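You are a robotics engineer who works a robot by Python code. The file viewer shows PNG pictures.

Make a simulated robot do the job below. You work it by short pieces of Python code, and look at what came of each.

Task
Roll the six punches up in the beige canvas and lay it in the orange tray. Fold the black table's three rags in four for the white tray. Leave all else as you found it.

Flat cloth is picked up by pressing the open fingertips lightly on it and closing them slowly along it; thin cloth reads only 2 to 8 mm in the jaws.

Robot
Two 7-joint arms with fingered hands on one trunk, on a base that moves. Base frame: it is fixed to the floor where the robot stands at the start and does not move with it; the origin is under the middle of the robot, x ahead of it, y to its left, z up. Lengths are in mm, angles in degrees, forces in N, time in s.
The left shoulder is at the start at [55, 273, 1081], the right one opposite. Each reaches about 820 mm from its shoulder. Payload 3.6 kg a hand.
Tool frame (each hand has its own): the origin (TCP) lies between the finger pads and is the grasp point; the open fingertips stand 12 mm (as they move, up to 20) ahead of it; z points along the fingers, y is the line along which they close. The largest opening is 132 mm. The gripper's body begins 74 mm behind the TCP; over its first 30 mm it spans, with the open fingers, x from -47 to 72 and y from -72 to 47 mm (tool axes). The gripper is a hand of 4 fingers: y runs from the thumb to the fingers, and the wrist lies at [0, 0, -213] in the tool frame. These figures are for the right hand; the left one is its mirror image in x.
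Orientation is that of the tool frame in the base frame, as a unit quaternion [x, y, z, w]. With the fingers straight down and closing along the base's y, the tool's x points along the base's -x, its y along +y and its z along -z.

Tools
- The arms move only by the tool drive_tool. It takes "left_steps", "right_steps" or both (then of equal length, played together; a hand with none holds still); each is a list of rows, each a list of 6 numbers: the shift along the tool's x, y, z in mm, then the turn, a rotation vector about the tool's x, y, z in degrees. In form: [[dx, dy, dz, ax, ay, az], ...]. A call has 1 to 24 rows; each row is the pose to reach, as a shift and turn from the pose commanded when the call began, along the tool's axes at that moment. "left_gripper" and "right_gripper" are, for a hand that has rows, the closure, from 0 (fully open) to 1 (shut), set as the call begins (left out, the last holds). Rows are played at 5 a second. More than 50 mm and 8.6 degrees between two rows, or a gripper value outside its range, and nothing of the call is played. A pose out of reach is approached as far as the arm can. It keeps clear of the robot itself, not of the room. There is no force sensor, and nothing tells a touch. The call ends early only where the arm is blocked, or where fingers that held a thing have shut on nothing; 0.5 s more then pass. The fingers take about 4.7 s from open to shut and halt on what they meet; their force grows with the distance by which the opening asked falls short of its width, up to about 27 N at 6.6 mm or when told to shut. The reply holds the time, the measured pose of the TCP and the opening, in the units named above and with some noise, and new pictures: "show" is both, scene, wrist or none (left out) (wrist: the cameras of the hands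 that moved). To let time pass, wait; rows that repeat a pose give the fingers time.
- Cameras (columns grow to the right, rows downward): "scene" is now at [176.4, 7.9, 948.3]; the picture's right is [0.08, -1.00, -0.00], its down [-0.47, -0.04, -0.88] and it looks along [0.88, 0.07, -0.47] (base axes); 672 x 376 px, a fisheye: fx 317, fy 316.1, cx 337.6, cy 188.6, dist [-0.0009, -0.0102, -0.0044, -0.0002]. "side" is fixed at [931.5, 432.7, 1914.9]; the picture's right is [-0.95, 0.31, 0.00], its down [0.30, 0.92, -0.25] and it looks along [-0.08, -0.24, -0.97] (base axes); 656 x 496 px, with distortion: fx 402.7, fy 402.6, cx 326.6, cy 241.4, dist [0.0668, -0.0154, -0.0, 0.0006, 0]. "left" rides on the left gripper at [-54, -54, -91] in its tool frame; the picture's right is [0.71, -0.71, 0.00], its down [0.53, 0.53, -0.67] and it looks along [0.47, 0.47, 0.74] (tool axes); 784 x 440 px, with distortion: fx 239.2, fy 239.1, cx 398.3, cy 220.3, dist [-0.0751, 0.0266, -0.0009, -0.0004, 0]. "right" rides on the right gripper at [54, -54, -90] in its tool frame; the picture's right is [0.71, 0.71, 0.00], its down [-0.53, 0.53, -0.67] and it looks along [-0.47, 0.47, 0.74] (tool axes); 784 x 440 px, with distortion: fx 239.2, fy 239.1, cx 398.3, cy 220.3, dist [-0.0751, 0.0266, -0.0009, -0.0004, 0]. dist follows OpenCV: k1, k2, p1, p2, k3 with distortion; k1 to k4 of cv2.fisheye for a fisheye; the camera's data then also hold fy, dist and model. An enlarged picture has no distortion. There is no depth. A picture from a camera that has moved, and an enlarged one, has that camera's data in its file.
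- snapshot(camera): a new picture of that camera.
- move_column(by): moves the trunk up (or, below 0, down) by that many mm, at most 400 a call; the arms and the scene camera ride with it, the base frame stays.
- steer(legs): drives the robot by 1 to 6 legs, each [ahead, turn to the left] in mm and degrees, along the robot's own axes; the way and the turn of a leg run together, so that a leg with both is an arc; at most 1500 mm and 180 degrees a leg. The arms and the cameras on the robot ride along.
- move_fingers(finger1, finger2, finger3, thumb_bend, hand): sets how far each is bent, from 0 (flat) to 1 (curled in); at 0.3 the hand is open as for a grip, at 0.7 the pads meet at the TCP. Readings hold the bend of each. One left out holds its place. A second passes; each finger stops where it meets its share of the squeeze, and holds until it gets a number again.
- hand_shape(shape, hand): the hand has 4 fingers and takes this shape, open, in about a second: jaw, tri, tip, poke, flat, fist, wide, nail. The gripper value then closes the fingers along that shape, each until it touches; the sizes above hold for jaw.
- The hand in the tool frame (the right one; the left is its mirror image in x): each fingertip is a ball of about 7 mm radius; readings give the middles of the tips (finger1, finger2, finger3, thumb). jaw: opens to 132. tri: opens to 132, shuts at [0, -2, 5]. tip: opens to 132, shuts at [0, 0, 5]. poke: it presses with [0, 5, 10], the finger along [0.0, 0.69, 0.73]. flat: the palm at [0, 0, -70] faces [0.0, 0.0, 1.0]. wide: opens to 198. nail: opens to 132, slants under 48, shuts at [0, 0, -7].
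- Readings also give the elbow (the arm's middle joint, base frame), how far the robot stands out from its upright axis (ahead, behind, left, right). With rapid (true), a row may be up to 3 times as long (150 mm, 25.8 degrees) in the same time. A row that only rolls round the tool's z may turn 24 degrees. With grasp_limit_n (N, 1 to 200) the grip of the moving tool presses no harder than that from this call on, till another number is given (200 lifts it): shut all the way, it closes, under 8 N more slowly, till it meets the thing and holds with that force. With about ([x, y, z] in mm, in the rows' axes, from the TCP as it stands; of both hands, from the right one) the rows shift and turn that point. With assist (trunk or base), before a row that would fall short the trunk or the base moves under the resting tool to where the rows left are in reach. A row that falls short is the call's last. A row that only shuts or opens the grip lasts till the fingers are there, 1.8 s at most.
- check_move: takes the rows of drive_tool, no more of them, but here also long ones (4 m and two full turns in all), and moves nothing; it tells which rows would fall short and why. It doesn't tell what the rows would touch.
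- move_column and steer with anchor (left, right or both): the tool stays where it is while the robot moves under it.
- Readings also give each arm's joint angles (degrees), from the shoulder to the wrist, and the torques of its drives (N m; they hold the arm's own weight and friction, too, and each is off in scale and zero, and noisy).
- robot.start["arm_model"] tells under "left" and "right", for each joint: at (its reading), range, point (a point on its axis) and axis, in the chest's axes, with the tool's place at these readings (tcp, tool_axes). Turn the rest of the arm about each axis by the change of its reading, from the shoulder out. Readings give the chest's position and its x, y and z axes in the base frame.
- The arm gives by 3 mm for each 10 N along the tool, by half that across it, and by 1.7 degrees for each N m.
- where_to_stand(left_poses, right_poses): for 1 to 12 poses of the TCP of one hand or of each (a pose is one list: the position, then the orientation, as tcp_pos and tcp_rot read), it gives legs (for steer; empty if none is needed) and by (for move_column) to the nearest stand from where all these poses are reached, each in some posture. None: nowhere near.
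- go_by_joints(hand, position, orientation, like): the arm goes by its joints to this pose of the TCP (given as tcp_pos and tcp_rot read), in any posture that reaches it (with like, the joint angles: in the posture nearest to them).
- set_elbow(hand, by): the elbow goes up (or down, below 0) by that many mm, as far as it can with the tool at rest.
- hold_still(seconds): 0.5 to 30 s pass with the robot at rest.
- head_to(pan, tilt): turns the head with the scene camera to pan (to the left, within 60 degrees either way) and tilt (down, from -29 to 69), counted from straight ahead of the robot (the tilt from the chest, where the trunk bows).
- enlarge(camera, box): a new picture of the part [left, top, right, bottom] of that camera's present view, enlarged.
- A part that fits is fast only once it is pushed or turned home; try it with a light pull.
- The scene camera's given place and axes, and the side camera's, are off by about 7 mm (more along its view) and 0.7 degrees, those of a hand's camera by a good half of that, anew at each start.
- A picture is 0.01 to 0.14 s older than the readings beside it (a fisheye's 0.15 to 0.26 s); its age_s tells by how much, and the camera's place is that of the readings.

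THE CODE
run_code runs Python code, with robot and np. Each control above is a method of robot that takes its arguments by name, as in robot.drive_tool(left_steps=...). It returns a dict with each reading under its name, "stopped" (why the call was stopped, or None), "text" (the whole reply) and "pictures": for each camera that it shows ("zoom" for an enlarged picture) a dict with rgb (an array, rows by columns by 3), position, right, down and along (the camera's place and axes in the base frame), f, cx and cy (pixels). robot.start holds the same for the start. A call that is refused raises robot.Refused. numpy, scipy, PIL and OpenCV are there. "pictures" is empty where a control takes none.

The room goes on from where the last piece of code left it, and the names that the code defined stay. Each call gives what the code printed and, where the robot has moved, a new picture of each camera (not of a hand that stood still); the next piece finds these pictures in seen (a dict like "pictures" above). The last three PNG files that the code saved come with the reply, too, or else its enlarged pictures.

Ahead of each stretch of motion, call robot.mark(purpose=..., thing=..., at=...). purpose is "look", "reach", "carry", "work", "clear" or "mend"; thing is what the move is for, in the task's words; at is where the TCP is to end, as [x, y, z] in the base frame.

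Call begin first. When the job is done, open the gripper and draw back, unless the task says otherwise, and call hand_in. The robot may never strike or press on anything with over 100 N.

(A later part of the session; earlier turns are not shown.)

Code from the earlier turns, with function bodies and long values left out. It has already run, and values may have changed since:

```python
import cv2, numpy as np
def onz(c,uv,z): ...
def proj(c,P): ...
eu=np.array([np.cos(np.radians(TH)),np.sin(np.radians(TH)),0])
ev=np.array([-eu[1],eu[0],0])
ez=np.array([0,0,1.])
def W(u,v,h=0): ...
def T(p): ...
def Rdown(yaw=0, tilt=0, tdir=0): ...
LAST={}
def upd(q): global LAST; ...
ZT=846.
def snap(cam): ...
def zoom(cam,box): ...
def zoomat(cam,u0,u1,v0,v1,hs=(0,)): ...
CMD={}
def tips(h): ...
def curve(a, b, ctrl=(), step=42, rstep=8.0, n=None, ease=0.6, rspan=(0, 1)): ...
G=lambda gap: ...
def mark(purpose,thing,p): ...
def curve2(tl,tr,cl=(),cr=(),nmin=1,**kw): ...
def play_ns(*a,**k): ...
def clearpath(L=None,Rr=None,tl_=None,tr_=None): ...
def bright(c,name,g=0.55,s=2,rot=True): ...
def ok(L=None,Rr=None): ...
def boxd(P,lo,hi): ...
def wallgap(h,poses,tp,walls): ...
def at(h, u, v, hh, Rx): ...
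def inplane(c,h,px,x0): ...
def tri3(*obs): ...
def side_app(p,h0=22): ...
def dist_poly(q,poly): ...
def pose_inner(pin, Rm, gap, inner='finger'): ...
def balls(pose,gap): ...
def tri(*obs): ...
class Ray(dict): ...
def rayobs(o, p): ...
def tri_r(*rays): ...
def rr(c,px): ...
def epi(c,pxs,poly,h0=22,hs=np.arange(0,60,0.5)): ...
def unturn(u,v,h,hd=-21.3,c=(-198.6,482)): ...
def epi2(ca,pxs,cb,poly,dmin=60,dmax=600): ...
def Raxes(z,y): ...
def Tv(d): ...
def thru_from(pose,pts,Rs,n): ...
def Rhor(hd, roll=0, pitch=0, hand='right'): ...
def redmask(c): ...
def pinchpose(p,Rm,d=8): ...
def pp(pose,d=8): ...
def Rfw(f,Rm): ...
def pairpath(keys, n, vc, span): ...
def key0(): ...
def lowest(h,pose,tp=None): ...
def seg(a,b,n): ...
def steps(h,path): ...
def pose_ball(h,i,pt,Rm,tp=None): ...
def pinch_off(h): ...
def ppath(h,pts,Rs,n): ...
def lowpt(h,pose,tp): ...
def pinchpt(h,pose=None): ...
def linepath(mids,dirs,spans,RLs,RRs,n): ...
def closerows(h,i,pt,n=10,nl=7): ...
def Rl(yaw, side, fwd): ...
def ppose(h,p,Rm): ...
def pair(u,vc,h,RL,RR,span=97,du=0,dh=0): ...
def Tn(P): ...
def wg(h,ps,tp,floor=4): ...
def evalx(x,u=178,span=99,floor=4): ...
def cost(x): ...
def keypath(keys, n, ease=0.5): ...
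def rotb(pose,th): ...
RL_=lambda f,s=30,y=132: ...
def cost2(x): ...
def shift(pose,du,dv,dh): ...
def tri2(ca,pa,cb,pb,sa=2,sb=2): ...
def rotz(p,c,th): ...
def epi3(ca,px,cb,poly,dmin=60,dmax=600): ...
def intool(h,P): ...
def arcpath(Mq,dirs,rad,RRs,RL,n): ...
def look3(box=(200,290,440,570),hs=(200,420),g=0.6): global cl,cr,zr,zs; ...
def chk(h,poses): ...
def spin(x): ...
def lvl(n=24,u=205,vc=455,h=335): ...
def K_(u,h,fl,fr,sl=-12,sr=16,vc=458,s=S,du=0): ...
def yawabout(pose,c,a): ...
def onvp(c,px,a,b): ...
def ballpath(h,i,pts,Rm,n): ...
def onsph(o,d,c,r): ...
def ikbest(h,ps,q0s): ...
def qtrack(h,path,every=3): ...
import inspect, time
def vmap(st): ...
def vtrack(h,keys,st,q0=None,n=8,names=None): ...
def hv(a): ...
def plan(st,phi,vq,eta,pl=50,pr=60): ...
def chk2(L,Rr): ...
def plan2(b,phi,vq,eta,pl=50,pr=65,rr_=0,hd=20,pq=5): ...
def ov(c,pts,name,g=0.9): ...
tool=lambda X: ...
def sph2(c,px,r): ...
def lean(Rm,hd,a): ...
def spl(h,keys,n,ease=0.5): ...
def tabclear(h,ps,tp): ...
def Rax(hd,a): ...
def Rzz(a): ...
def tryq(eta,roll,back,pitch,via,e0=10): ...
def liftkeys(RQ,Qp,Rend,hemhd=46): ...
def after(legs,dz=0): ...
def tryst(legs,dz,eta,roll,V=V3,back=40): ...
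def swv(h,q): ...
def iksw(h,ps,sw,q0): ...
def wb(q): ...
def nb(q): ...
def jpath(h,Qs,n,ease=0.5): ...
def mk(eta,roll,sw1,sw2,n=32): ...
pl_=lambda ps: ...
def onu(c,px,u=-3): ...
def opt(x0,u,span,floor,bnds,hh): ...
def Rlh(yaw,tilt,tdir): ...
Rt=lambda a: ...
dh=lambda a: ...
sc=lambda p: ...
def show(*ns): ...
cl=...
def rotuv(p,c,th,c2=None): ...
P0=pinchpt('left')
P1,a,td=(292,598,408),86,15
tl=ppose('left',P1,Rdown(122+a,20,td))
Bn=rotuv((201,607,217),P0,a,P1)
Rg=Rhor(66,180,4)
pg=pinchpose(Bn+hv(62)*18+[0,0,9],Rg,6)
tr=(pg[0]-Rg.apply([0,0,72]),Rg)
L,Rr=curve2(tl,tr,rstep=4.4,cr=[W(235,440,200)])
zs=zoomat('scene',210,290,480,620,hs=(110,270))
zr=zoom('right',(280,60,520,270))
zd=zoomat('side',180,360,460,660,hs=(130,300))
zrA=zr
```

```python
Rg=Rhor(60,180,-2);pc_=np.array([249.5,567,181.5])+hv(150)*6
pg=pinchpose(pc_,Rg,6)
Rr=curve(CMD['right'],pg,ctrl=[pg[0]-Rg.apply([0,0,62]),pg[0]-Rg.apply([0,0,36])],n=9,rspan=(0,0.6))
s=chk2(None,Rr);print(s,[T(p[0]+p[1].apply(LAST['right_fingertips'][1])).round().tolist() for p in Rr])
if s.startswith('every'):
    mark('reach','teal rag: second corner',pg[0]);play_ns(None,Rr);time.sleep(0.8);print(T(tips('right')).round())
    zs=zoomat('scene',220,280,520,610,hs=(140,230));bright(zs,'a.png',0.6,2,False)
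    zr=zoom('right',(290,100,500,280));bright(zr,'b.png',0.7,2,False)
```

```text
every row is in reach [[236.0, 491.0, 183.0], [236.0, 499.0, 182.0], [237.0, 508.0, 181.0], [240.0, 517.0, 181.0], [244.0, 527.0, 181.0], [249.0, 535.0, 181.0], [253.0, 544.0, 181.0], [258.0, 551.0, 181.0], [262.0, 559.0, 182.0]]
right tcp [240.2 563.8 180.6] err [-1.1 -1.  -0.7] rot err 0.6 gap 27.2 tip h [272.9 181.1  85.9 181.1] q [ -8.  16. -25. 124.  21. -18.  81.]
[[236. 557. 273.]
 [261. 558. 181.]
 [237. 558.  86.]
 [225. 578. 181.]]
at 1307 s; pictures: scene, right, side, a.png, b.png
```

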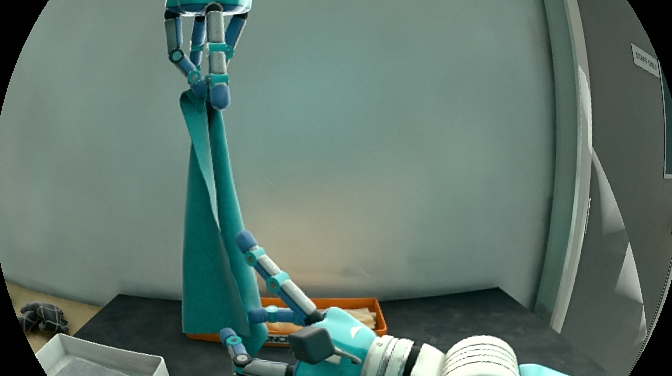

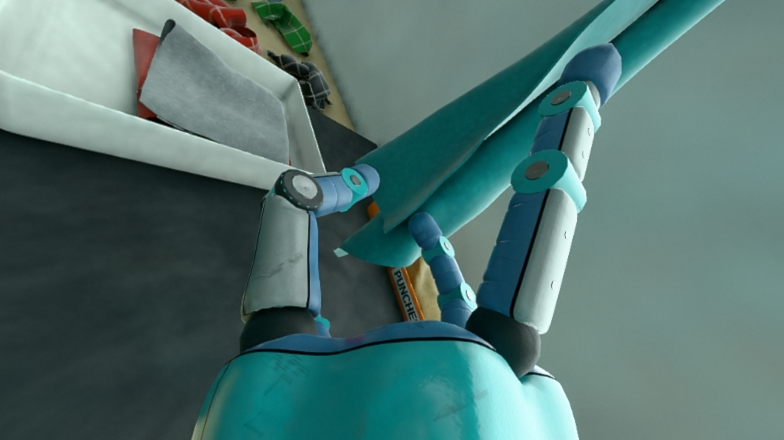

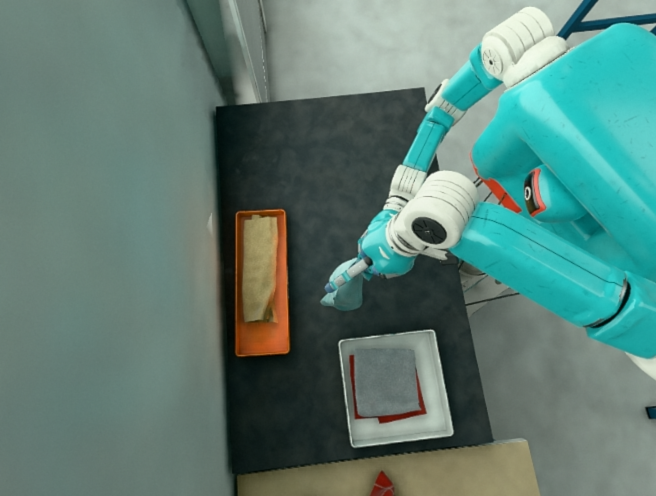

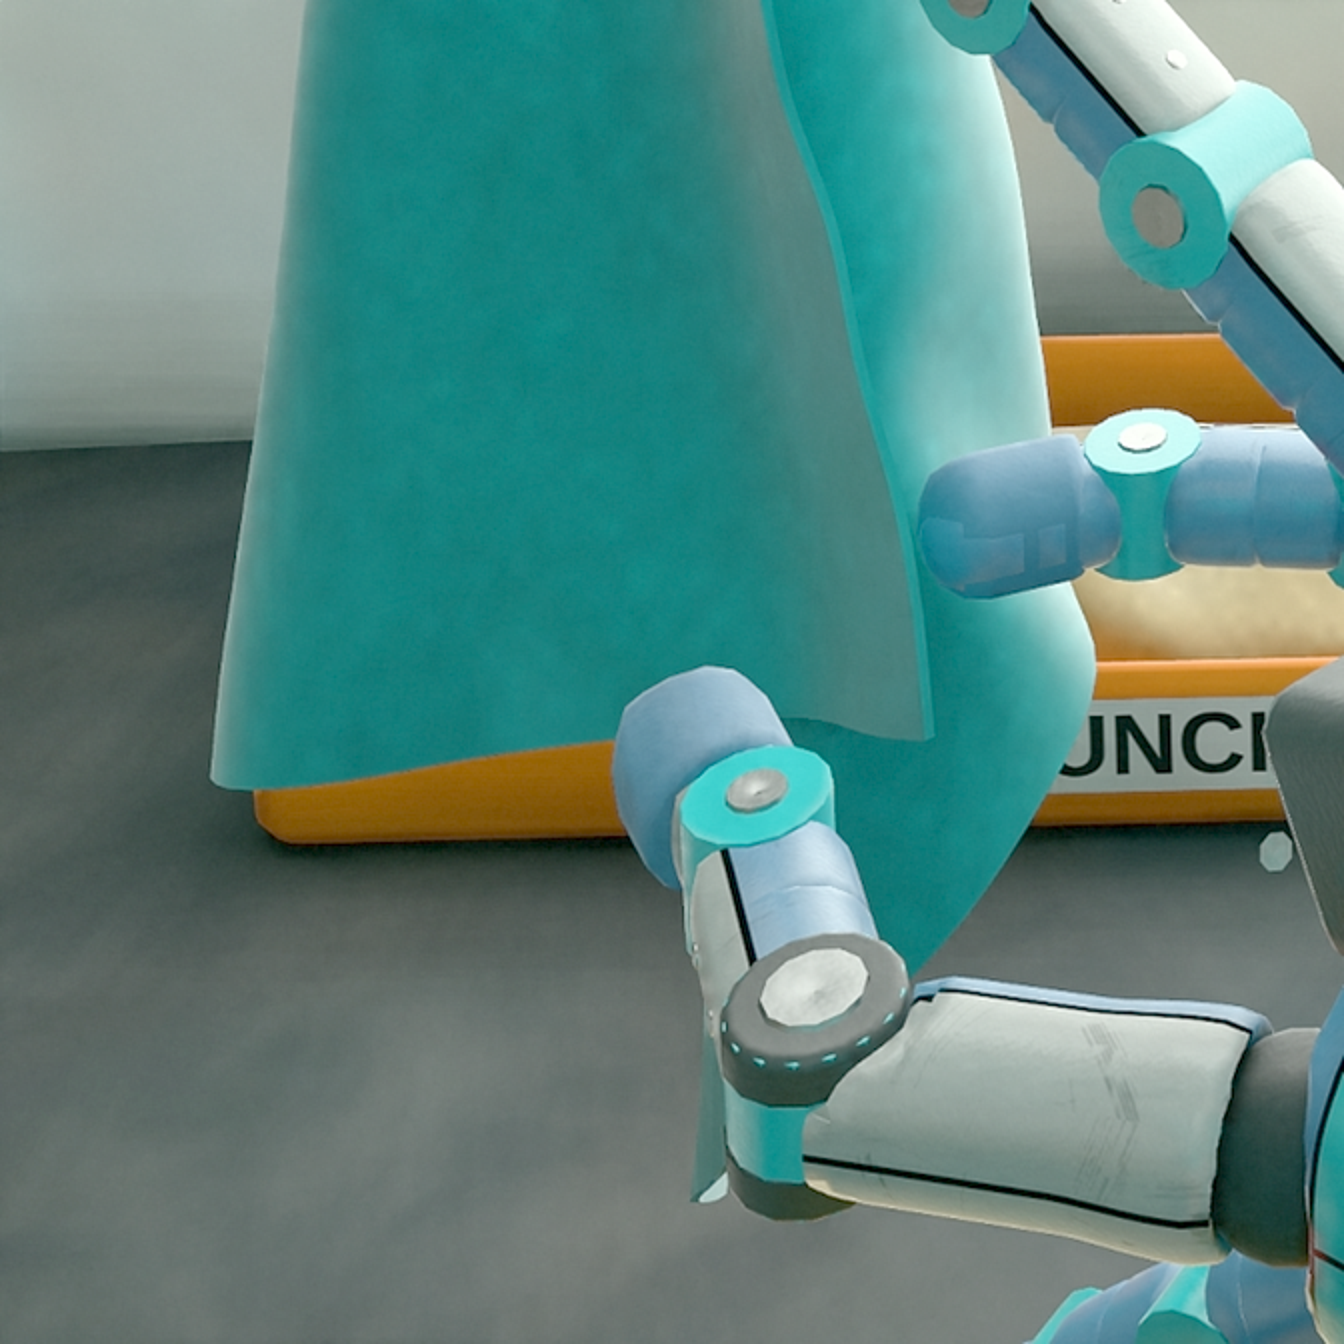

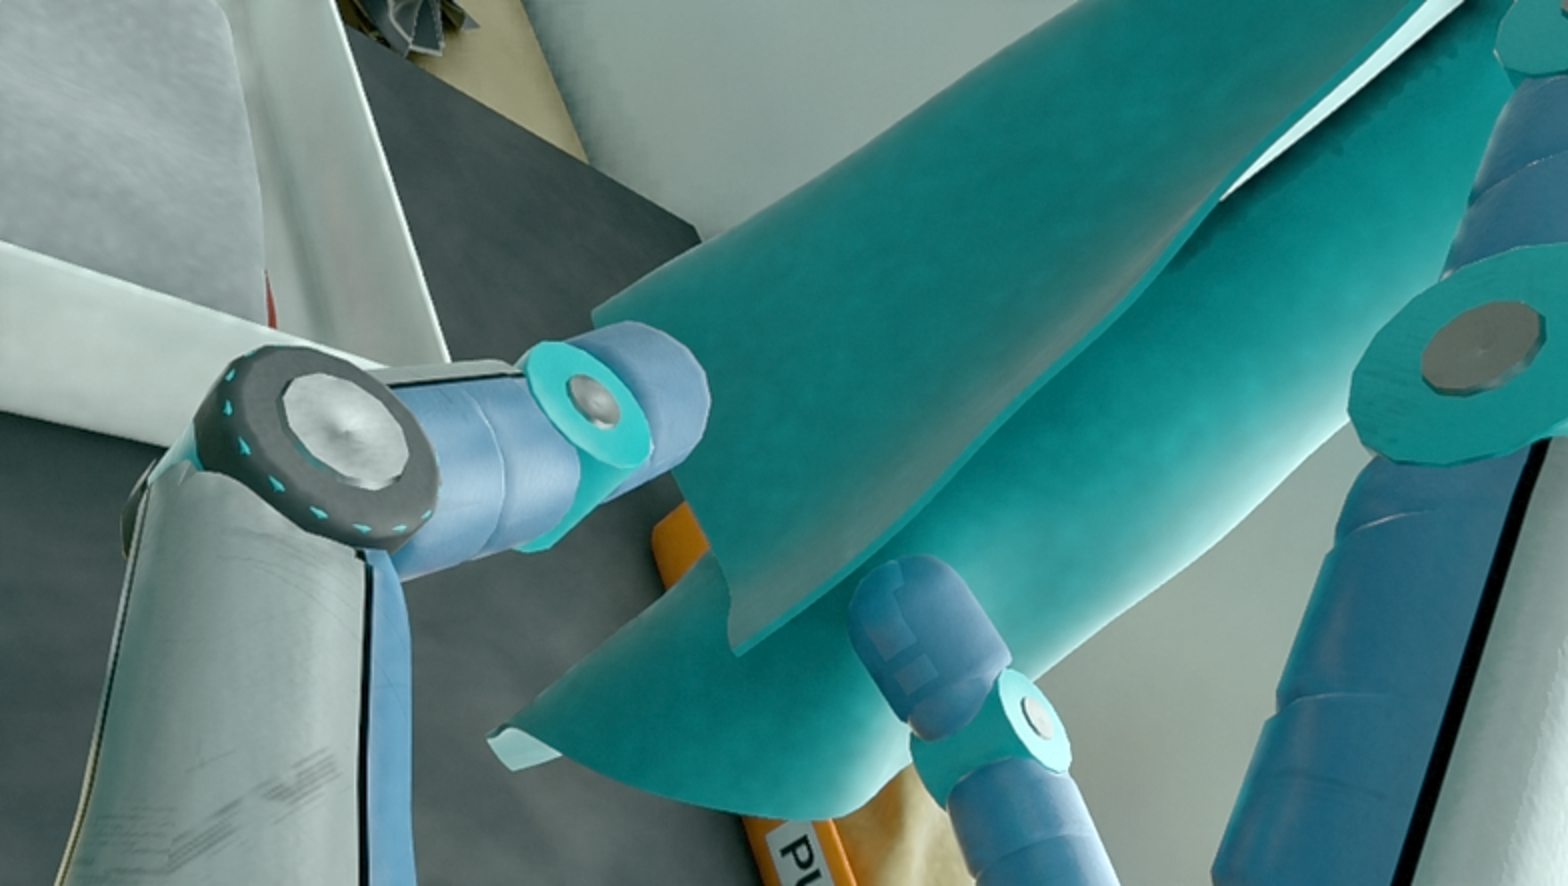

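```python
for a in [tri2(zr,(736,654),zrA,(715,408)),tri2(zr,(736,654),zs,(931,738))]: print(a,intool('right',W(*a[0])))
print((2*proj(zs,tips('right'))).round().tolist(),(2*proj(zr,tips('right'))).round().tolist())
epi2(zr,sc([(730,590),(710,545),(680,485)]),zs,sc([(931,738),(850,733),(810,718),(785,717),(610,742),(500,755),(215,783)]),100,200)
epi2(zr,sc([(800,608),(880,545),(960,462)]),zs,sc([(931,738),(920,600),(890,470),(855,340)]),100,200)
```

```text
(array([248.2, 563.7, 163.2]), [0.2, 0.2]) [-17.5   7.    3.4]
(array([216.8, 547.4, 185. ]), [0.5, 0.5]) [  5.1 -12.  -25.8]
[[836.0, -200.0], [915.0, 527.0], [902.0, 1464.0], [625.0, 744.0]] [[1802.0, -144.0], [925.0, 626.0], [326.0, 965.0], [662.0, 419.0]]
[365.0, 295.0] 0.0 [277.6 588.4 146.3]
[355.0, 272.5] 0.0 [266.8 590.2 153.2]
[340.0, 242.5] 0.0 [265.9 601.2 152.9]
[400.0, 304.0] 8.3 [222.7 550.4 188.5]
[440.0, 272.5] 10.4 [225.9 552.2 196.5]
[480.0, 231.0] 13.3 [228.1 555.1 205.7]
at 1307 s; pictures: none, as the robot has not moved
```

```python
p0,Rm=CMD['right'];p1=(p0+Rm.apply([-5,1,15]),Rm);p2=(p0+Rm.apply([-5,4,14]),Rm)
mark('reach','teal rag: second corner',p2[0]);play_ns(None,seg(CMD['right'],p1,3),quiet=True)
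zr1=zoom('right',(290,100,500,280));bright(zr1,'c.png',0.7,2,False)
zs1=zoomat('scene',220,280,520,610,hs=(140,230));bright(zs1,'a.png',0.6,2,False)
```

```text
at 1308 s; pictures: scene, right, side, c.png, a.png
```

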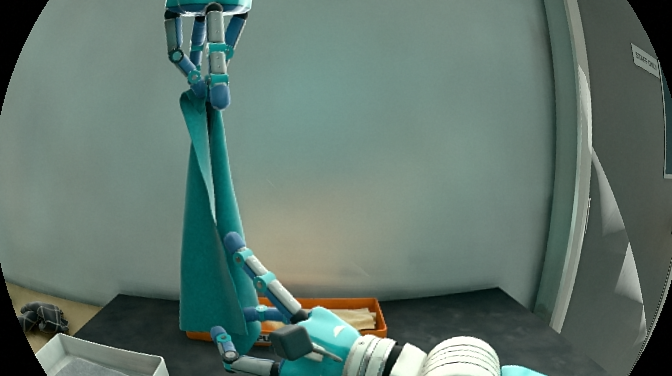

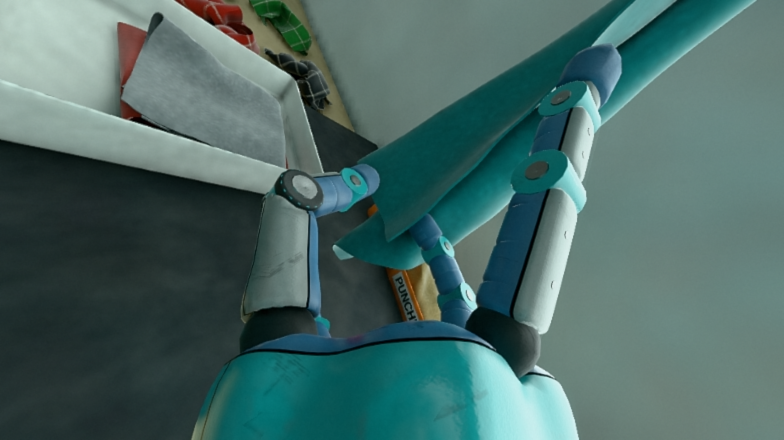

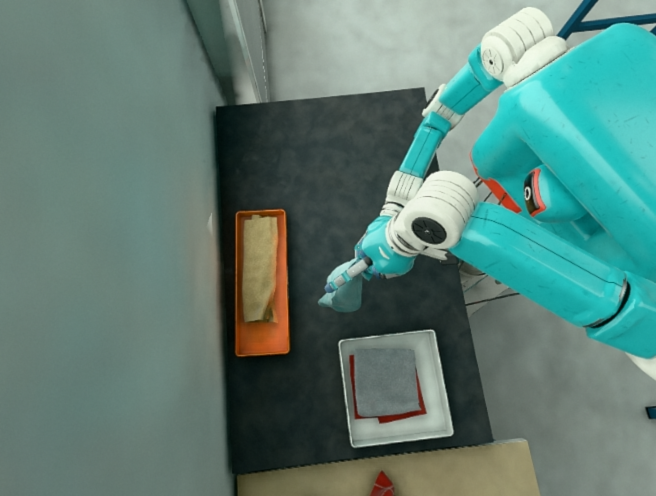

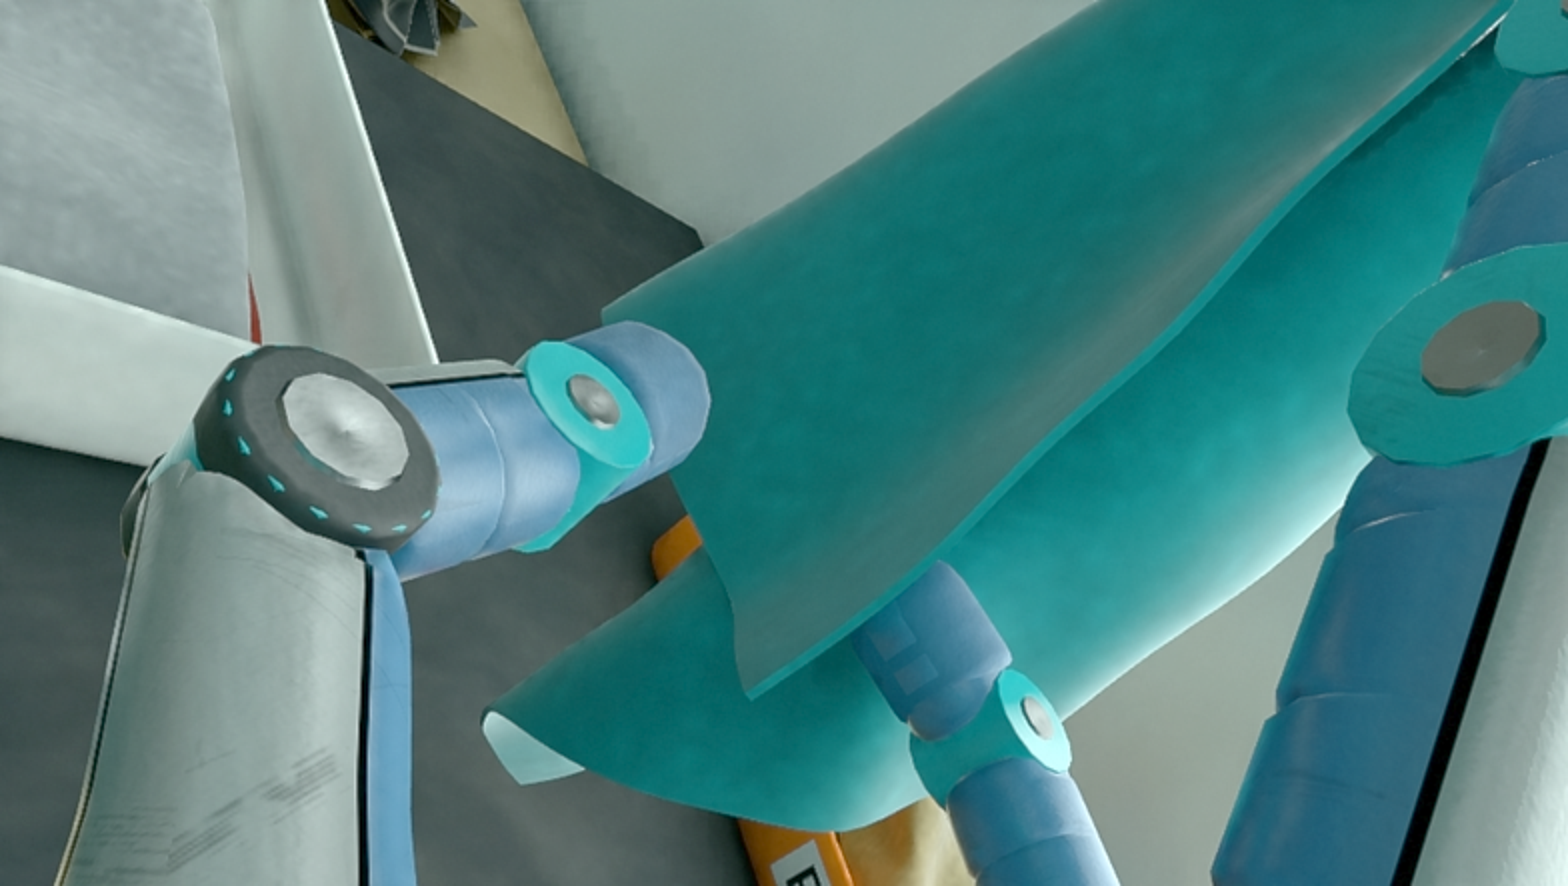

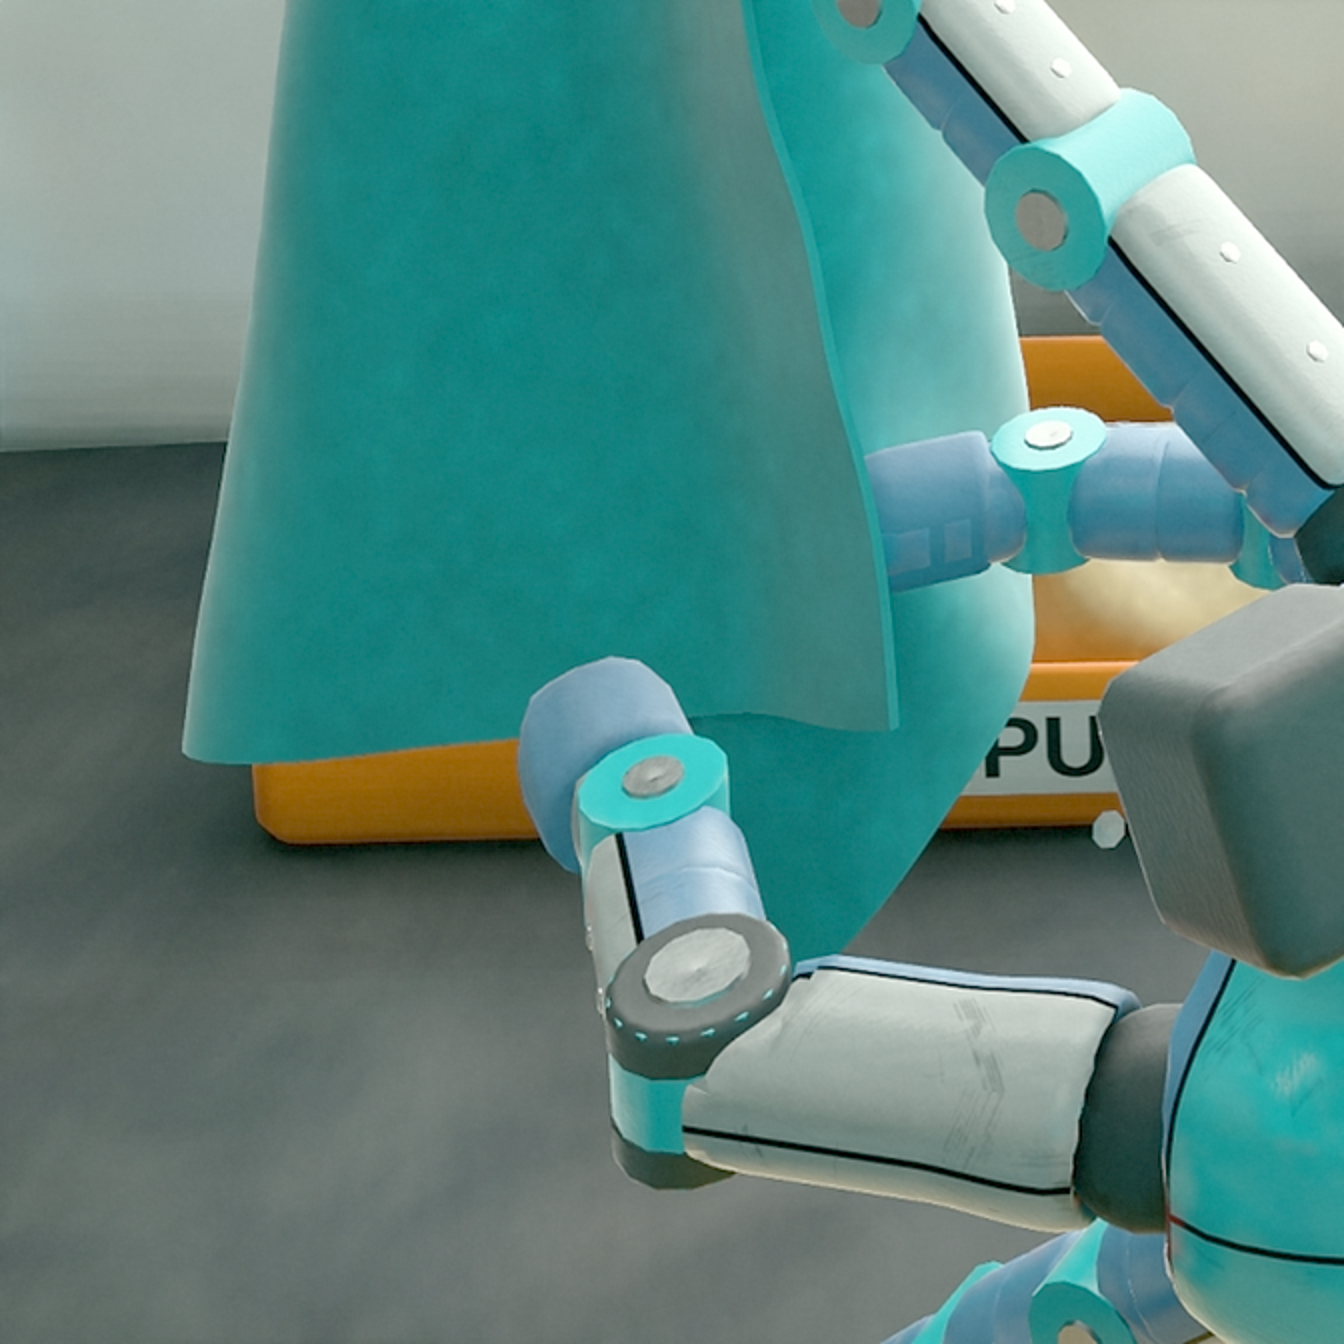

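```python
print((2*proj(zs1,tips('right'))).round().tolist())
a=tri2(zr1,(750,698),zs1,(897-67,728));print(a,intool('right',W(*a[0])))
a=tri2(zr,(736,654),zs,(931-67,738));print(a)
o,d=rr(zr1,(375,349))
for t in range(112,150,6): print(intool('right',o+t*d),(2*proj(zs1,o+t*d)).round())
```

```text
[[732.0, -180.0], [822.0, 524.0], [806.0, 1434.0], [528.0, 733.0]]
(array([242.1, 563.4, 169.3]), [0.6, 0.6]) [ -6.3   0.1 -15.2]
(array([240.4, 559.6, 169. ]), [0.6, 0.6])
[ -4.8  -1.9 -17.8] [835. 739.]
[ -8.1   1.  -13.8] [826. 740.]
[-11.4   3.9  -9.7] [817. 740.]
[-14.7   6.9  -5.6] [809. 741.]
[-18.    9.8  -1.5] [801. 741.]
[-21.3  12.7   2.5] [793. 742.]
[-24.6  15.7   6.6] [785. 742.]
at 1308 s; pictures: none, as the robot has not moved
```

```python
zl=zoom('left',(220,0,400,110));bright(zl,'a.png',0.7,2,False)
print((2*proj(zl,tips('right'))).round().tolist())
for t in range(112,150,6): print(intool('right',o+t*d),(2*proj(zl,o+t*d)).round())
```

```text
[[763.0, 228.0], [902.0, 152.0], [812.0, -296.0], [900.0, -306.0]]
[ -4.8  -1.9 -17.8] [ 697. -155.]
[ -8.1   1.  -13.8] [ 738. -119.]
[-11.4   3.9  -9.7] [777. -85.]
[-14.7   6.9  -5.6] [815. -52.]
[-18.    9.8  -1.5] [850. -21.]
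[-21.3  12.7   2.5] [884.   9.]
[-24.6  15.7   6.6] [917.  38.]
at 1308 s; pictures: a.png
```

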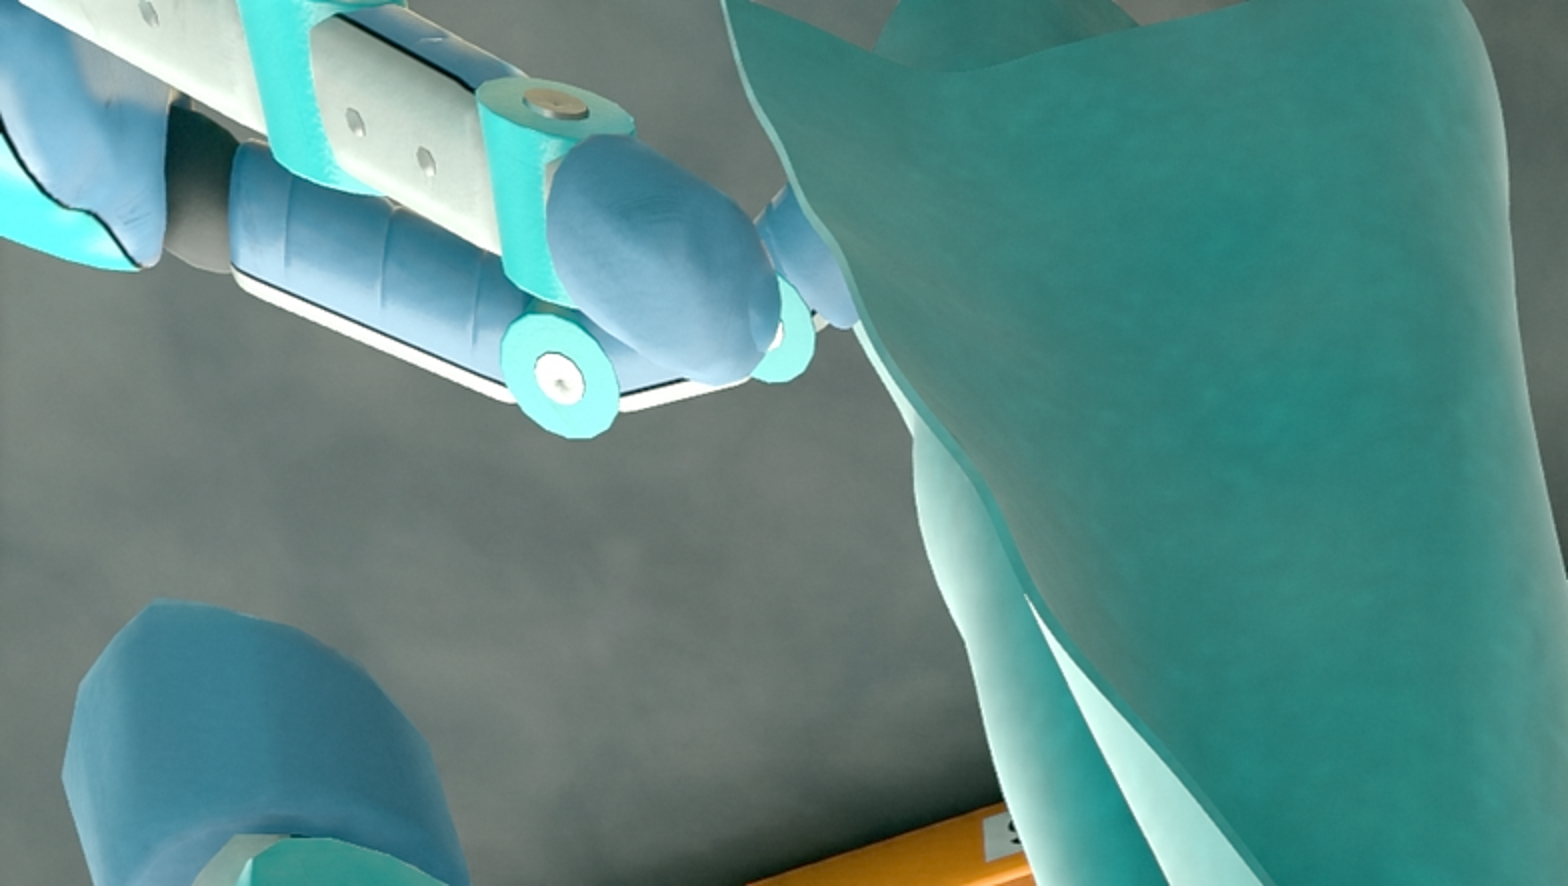

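```python
p2=(p0+Rm.apply([-4,4,15]),Rm)
play_ns(None,seg(CMD['right'],p2,4)+[p2]*4,gr=1);time.sleep(0.5)
print(pinchpt('left'),pinchpt('right'),np.linalg.norm(pinchpt('left')-pinchpt('right')),LAST['right_fingertips'])
zr1=zoom('right',(290,100,500,280));bright(zr1,'a.png',0.7,2,False)
zs1=zoomat('scene',220,280,520,610,hs=(140,230));bright(zs1,'b.png',0.6,2,False)
```

```text
right tcp [252.  574.2 177.6] err [-0.3 -1.7 -0.2] rot err 0.6 gap 0.0 tip h [263.1 177.9  97.7 177.3] q [ -6.  16. -25. 121.  21. -17.  81.]
[292. 598. 408.] [256.  584.2 177.9] 233.31734945730418 [[85.5, -0.2, -0.5], [0.0, 4.9, 10.2], [-80.0, -0.2, 1.7], [-0.5, -6.8, 7.9]]
at 1311 s; pictures: scene, right, side, a.png, b.png
```

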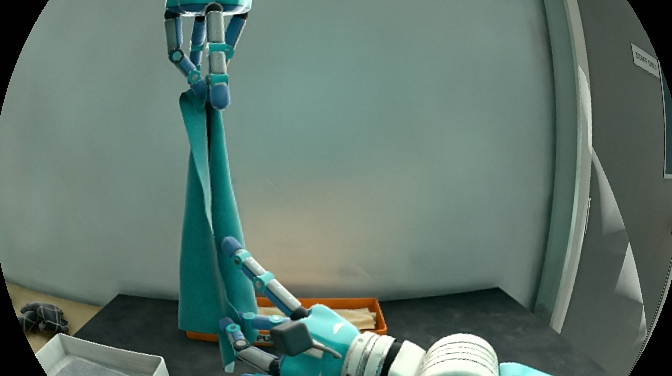

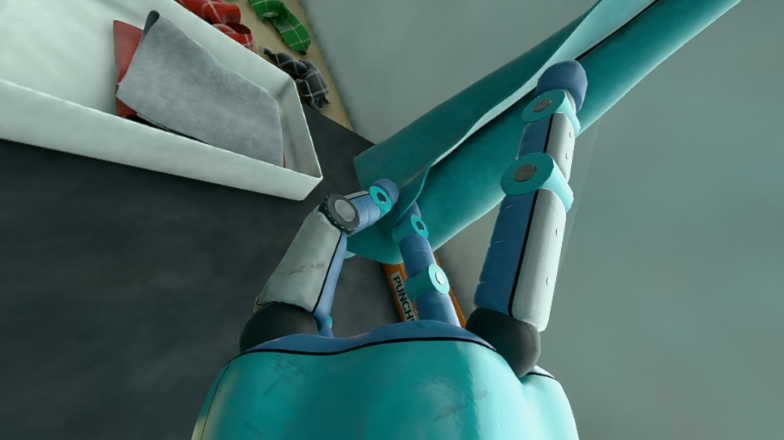

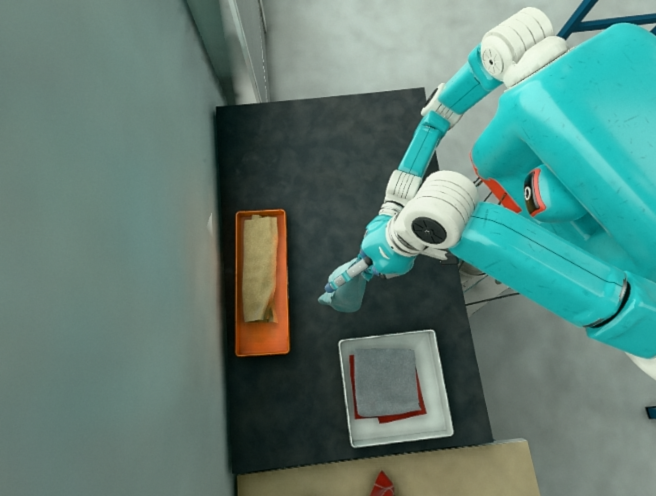

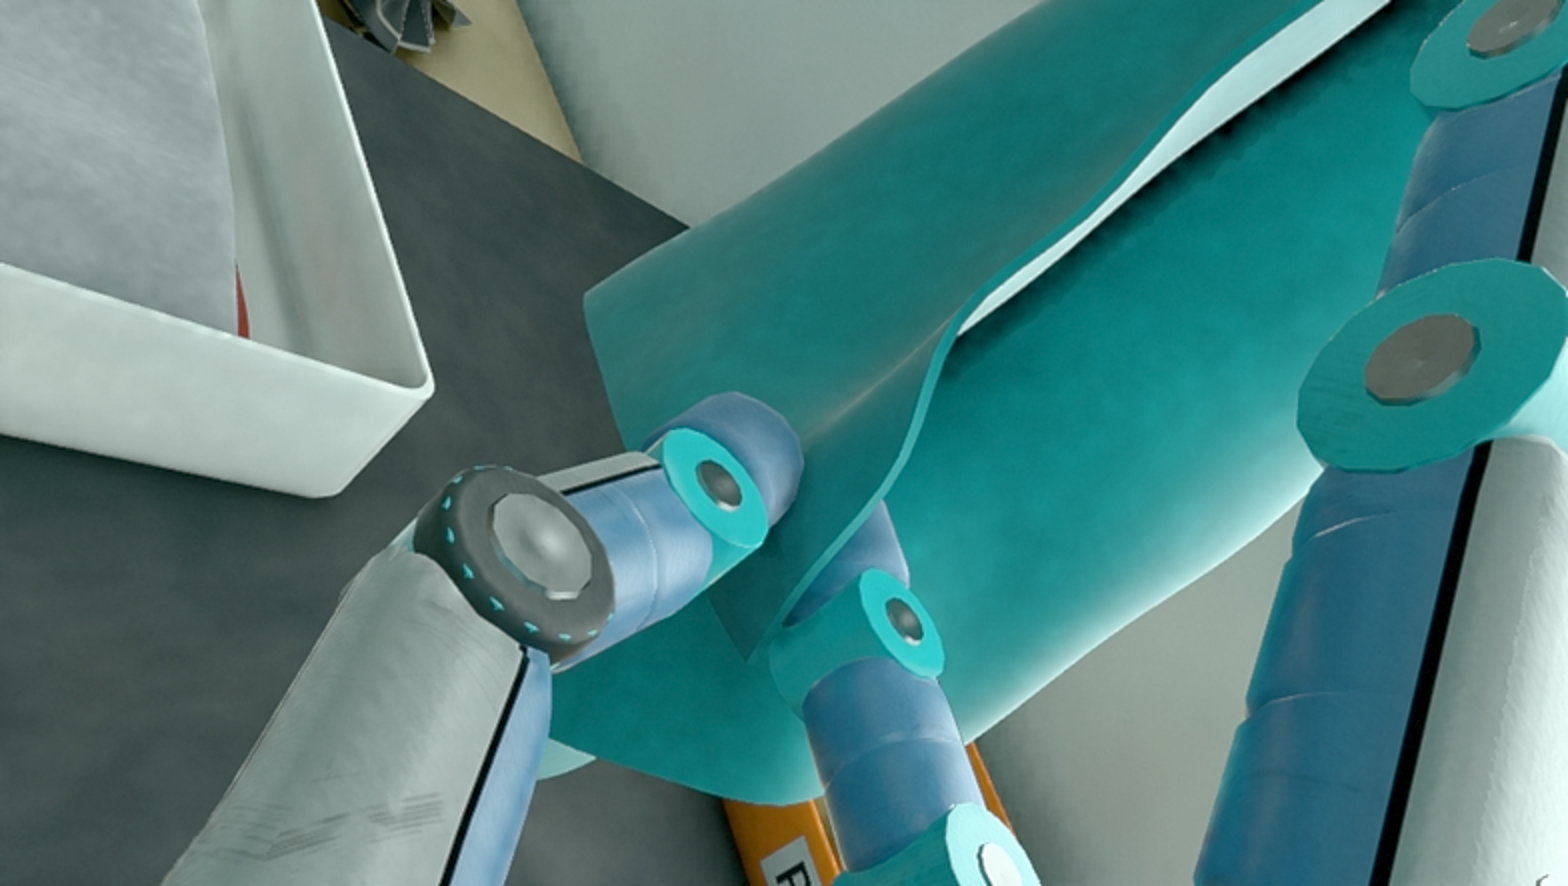

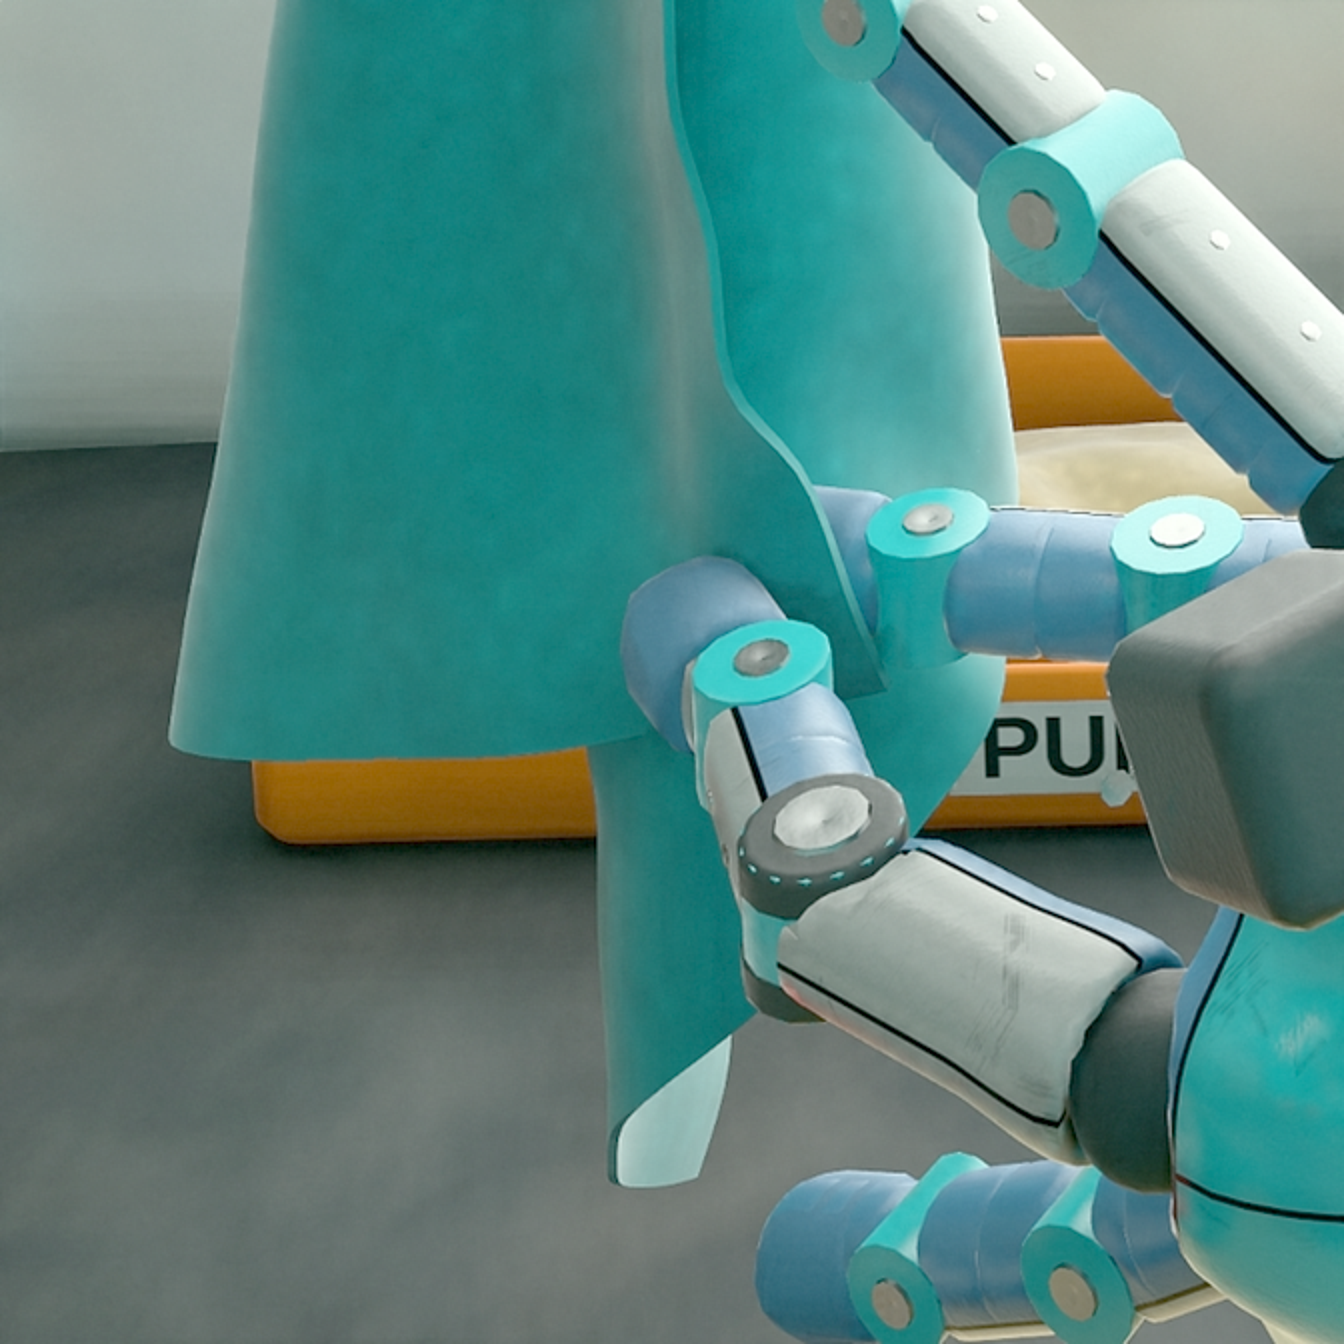

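```python
phi=52;e_=hv(phi);d_=hv(phi-90);S_=280
def HF(Q,s,h,fl,fr,tl_=20,tr_=20,yl=208,yr=None,span=238,a=0):
    m=np.array([Q[0],Q[1],0.])+e_*(15+span/2+a)+d_*s+[0,0,h]
    RL=lean(Rdown(yl,tl_,phi+180),phi-90,fl);RR=lean(Rdown(phi-180 if yr is None else yr,tr_,phi),phi-90,fr)
    return m,RL,RR,span
def HFp(k):
    m,RL,RR,sp=k;return ppose('left',m+e_*sp/2,RL),ppose('right',m-e_*sp/2,RR)
Q0=(-46,350)
KS=[HF(Q0,10,320,0,5,28),HF(Q0,14,266,-4,0,28),HF(Q0,47,233,-4,2,26),HF(Q0,100,185,2,8,24),HF(Q0,150,134,10,16,22),HF(Q0,122,127,14,22,20),HF(Q0,84,106,18,28,18),HF(Q0,48,72,22,34,16),HF(Q0,36,42,24,38,14)]
print(KS[-1][2].apply([0,0,1])@np.array([eu,ev,ez]).T)
for legs in ([[-215,-33]],[[-215,-38]],[[-235,-33]]):
    st=after(legs);f,g,gi=vmap(st)
    ps=[HFp(k) for k in KS]
    Lk=[f(x[0]) for x in ps];Rk=[f(x[1]) for x in ps]
    RQ=Rhor(10,82,0,'right')
    Rk+= [f(pinchpose((-66,345,20),RQ)),f(pinchpose((-66,345,-7),RQ)),f(pinchpose((-14,352,-7),RQ))]
    print(legs,np.round(st),T(g(CMD['left'][0])).round(),chk2(Lk,Rk)[:600])
```

```text
[ 0.7 -0.1 -0.7]
[[-215, -33]] [-396.  419.   -5.    0.] [ 79. 274. 414.] left hand would fall short: row 5 (row 5: the arm is stretched; short by 13.0 mm and 1.0 degrees; another posture of the arm reaches the last pose; with assist the robot looks for a place from which the rows are in reach)
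[[-215, -38]] [-397.  428.  -10.    0.] [ 63. 243. 414.] every row is in reach
[[-235, -33]] [-415.  415.   -5.    0.] [ 59. 270. 414.] left hand would fall short: row 5 (row 5: the arm is stretched; short by 70.0 mm and 8.0 degrees; another posture of the arm reaches the last pose; with assist the robot looks for a place from which the rows are in reach)
at 1311 s; pictures: scene, side
```

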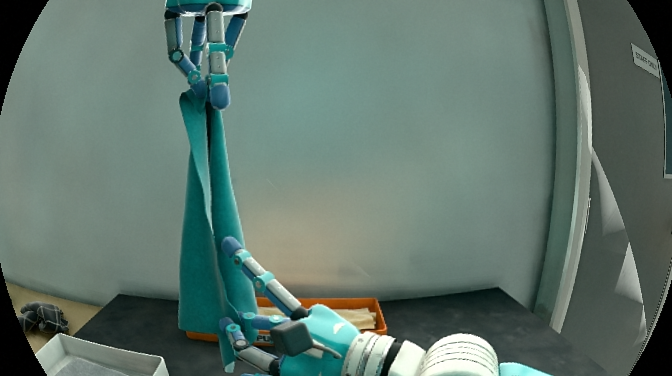

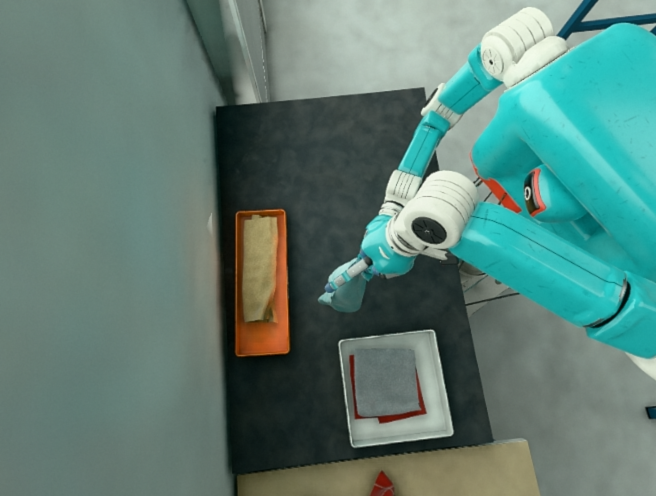

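```python
cs=snap('side');z1=zoom('side',(430,0,656,170));bright(z1,'a.png',0.8,2,False)
for px in [(557,38),(590,0),(656,18),(565,26)]: print(px,[T(onz(cs,px,z)).round().tolist() for z in (0,ZT,ZT+200)])
print({k:v for k,v in LAST.items() if 'stands' in k or 'extent' in k or 'out' in k})
for nm in ('cl','cr'):
    c_=globals()[nm];print(nm,T(c_['position']).round(),[(2*proj(c_,onz(cs,(557,38),z))).round().tolist() for z in (0,400,ZT,ZT+200)])
bright(cl,'b.png',0.7,2,False)
```

```text
(557, 38) [[-1056.0, -757.0, -846.0], [-421.0, -101.0, 0.0], [-271.0, 54.0, 200.0]]
(590, 0) [[-1284.0, -971.0, -846.0], [-548.0, -220.0, 0.0], [-374.0, -42.0, 200.0]]
(656, 18) [[-1598.0, -811.0, -846.0], [-723.0, -131.0, 0.0], [-516.0, 30.0, 200.0]]
(565, 26) [[-1114.0, -825.0, -846.0], [-454.0, -139.0, 0.0], [-298.0, 23.0, 200.0]]
{'stands out': [570.0, 260.0, 350.0, 430.0], "left joints allow a turn about the tool's z of": [330.0, -10.0], 'left hand out of reach, approached as far as the arm can': 'row 4 (row 4: joint 4, 6 at its end (1 is at the shoulder); short by 14.0 mm and 2.0 degrees)', "right joints allow a turn about the tool's z of": [100.0, -360.0]}
cl [161. 829. 177.] [[-2342.0, 857.0], [-610.0, 709.0], [163.0, 663.0], [367.0, 673.0]]
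cr [171. 334. 366.] [[-4512919253834.0, 704769085589.0], [-8.278136743253794e+46, 1.200101570751206e+46], [-4.339911668166532e+45, 4.930357267368218e+44], [-4.675646992326262e+44, 3.471111370113021e+43]]
at 1311 s; pictures: a.png, b.png
```

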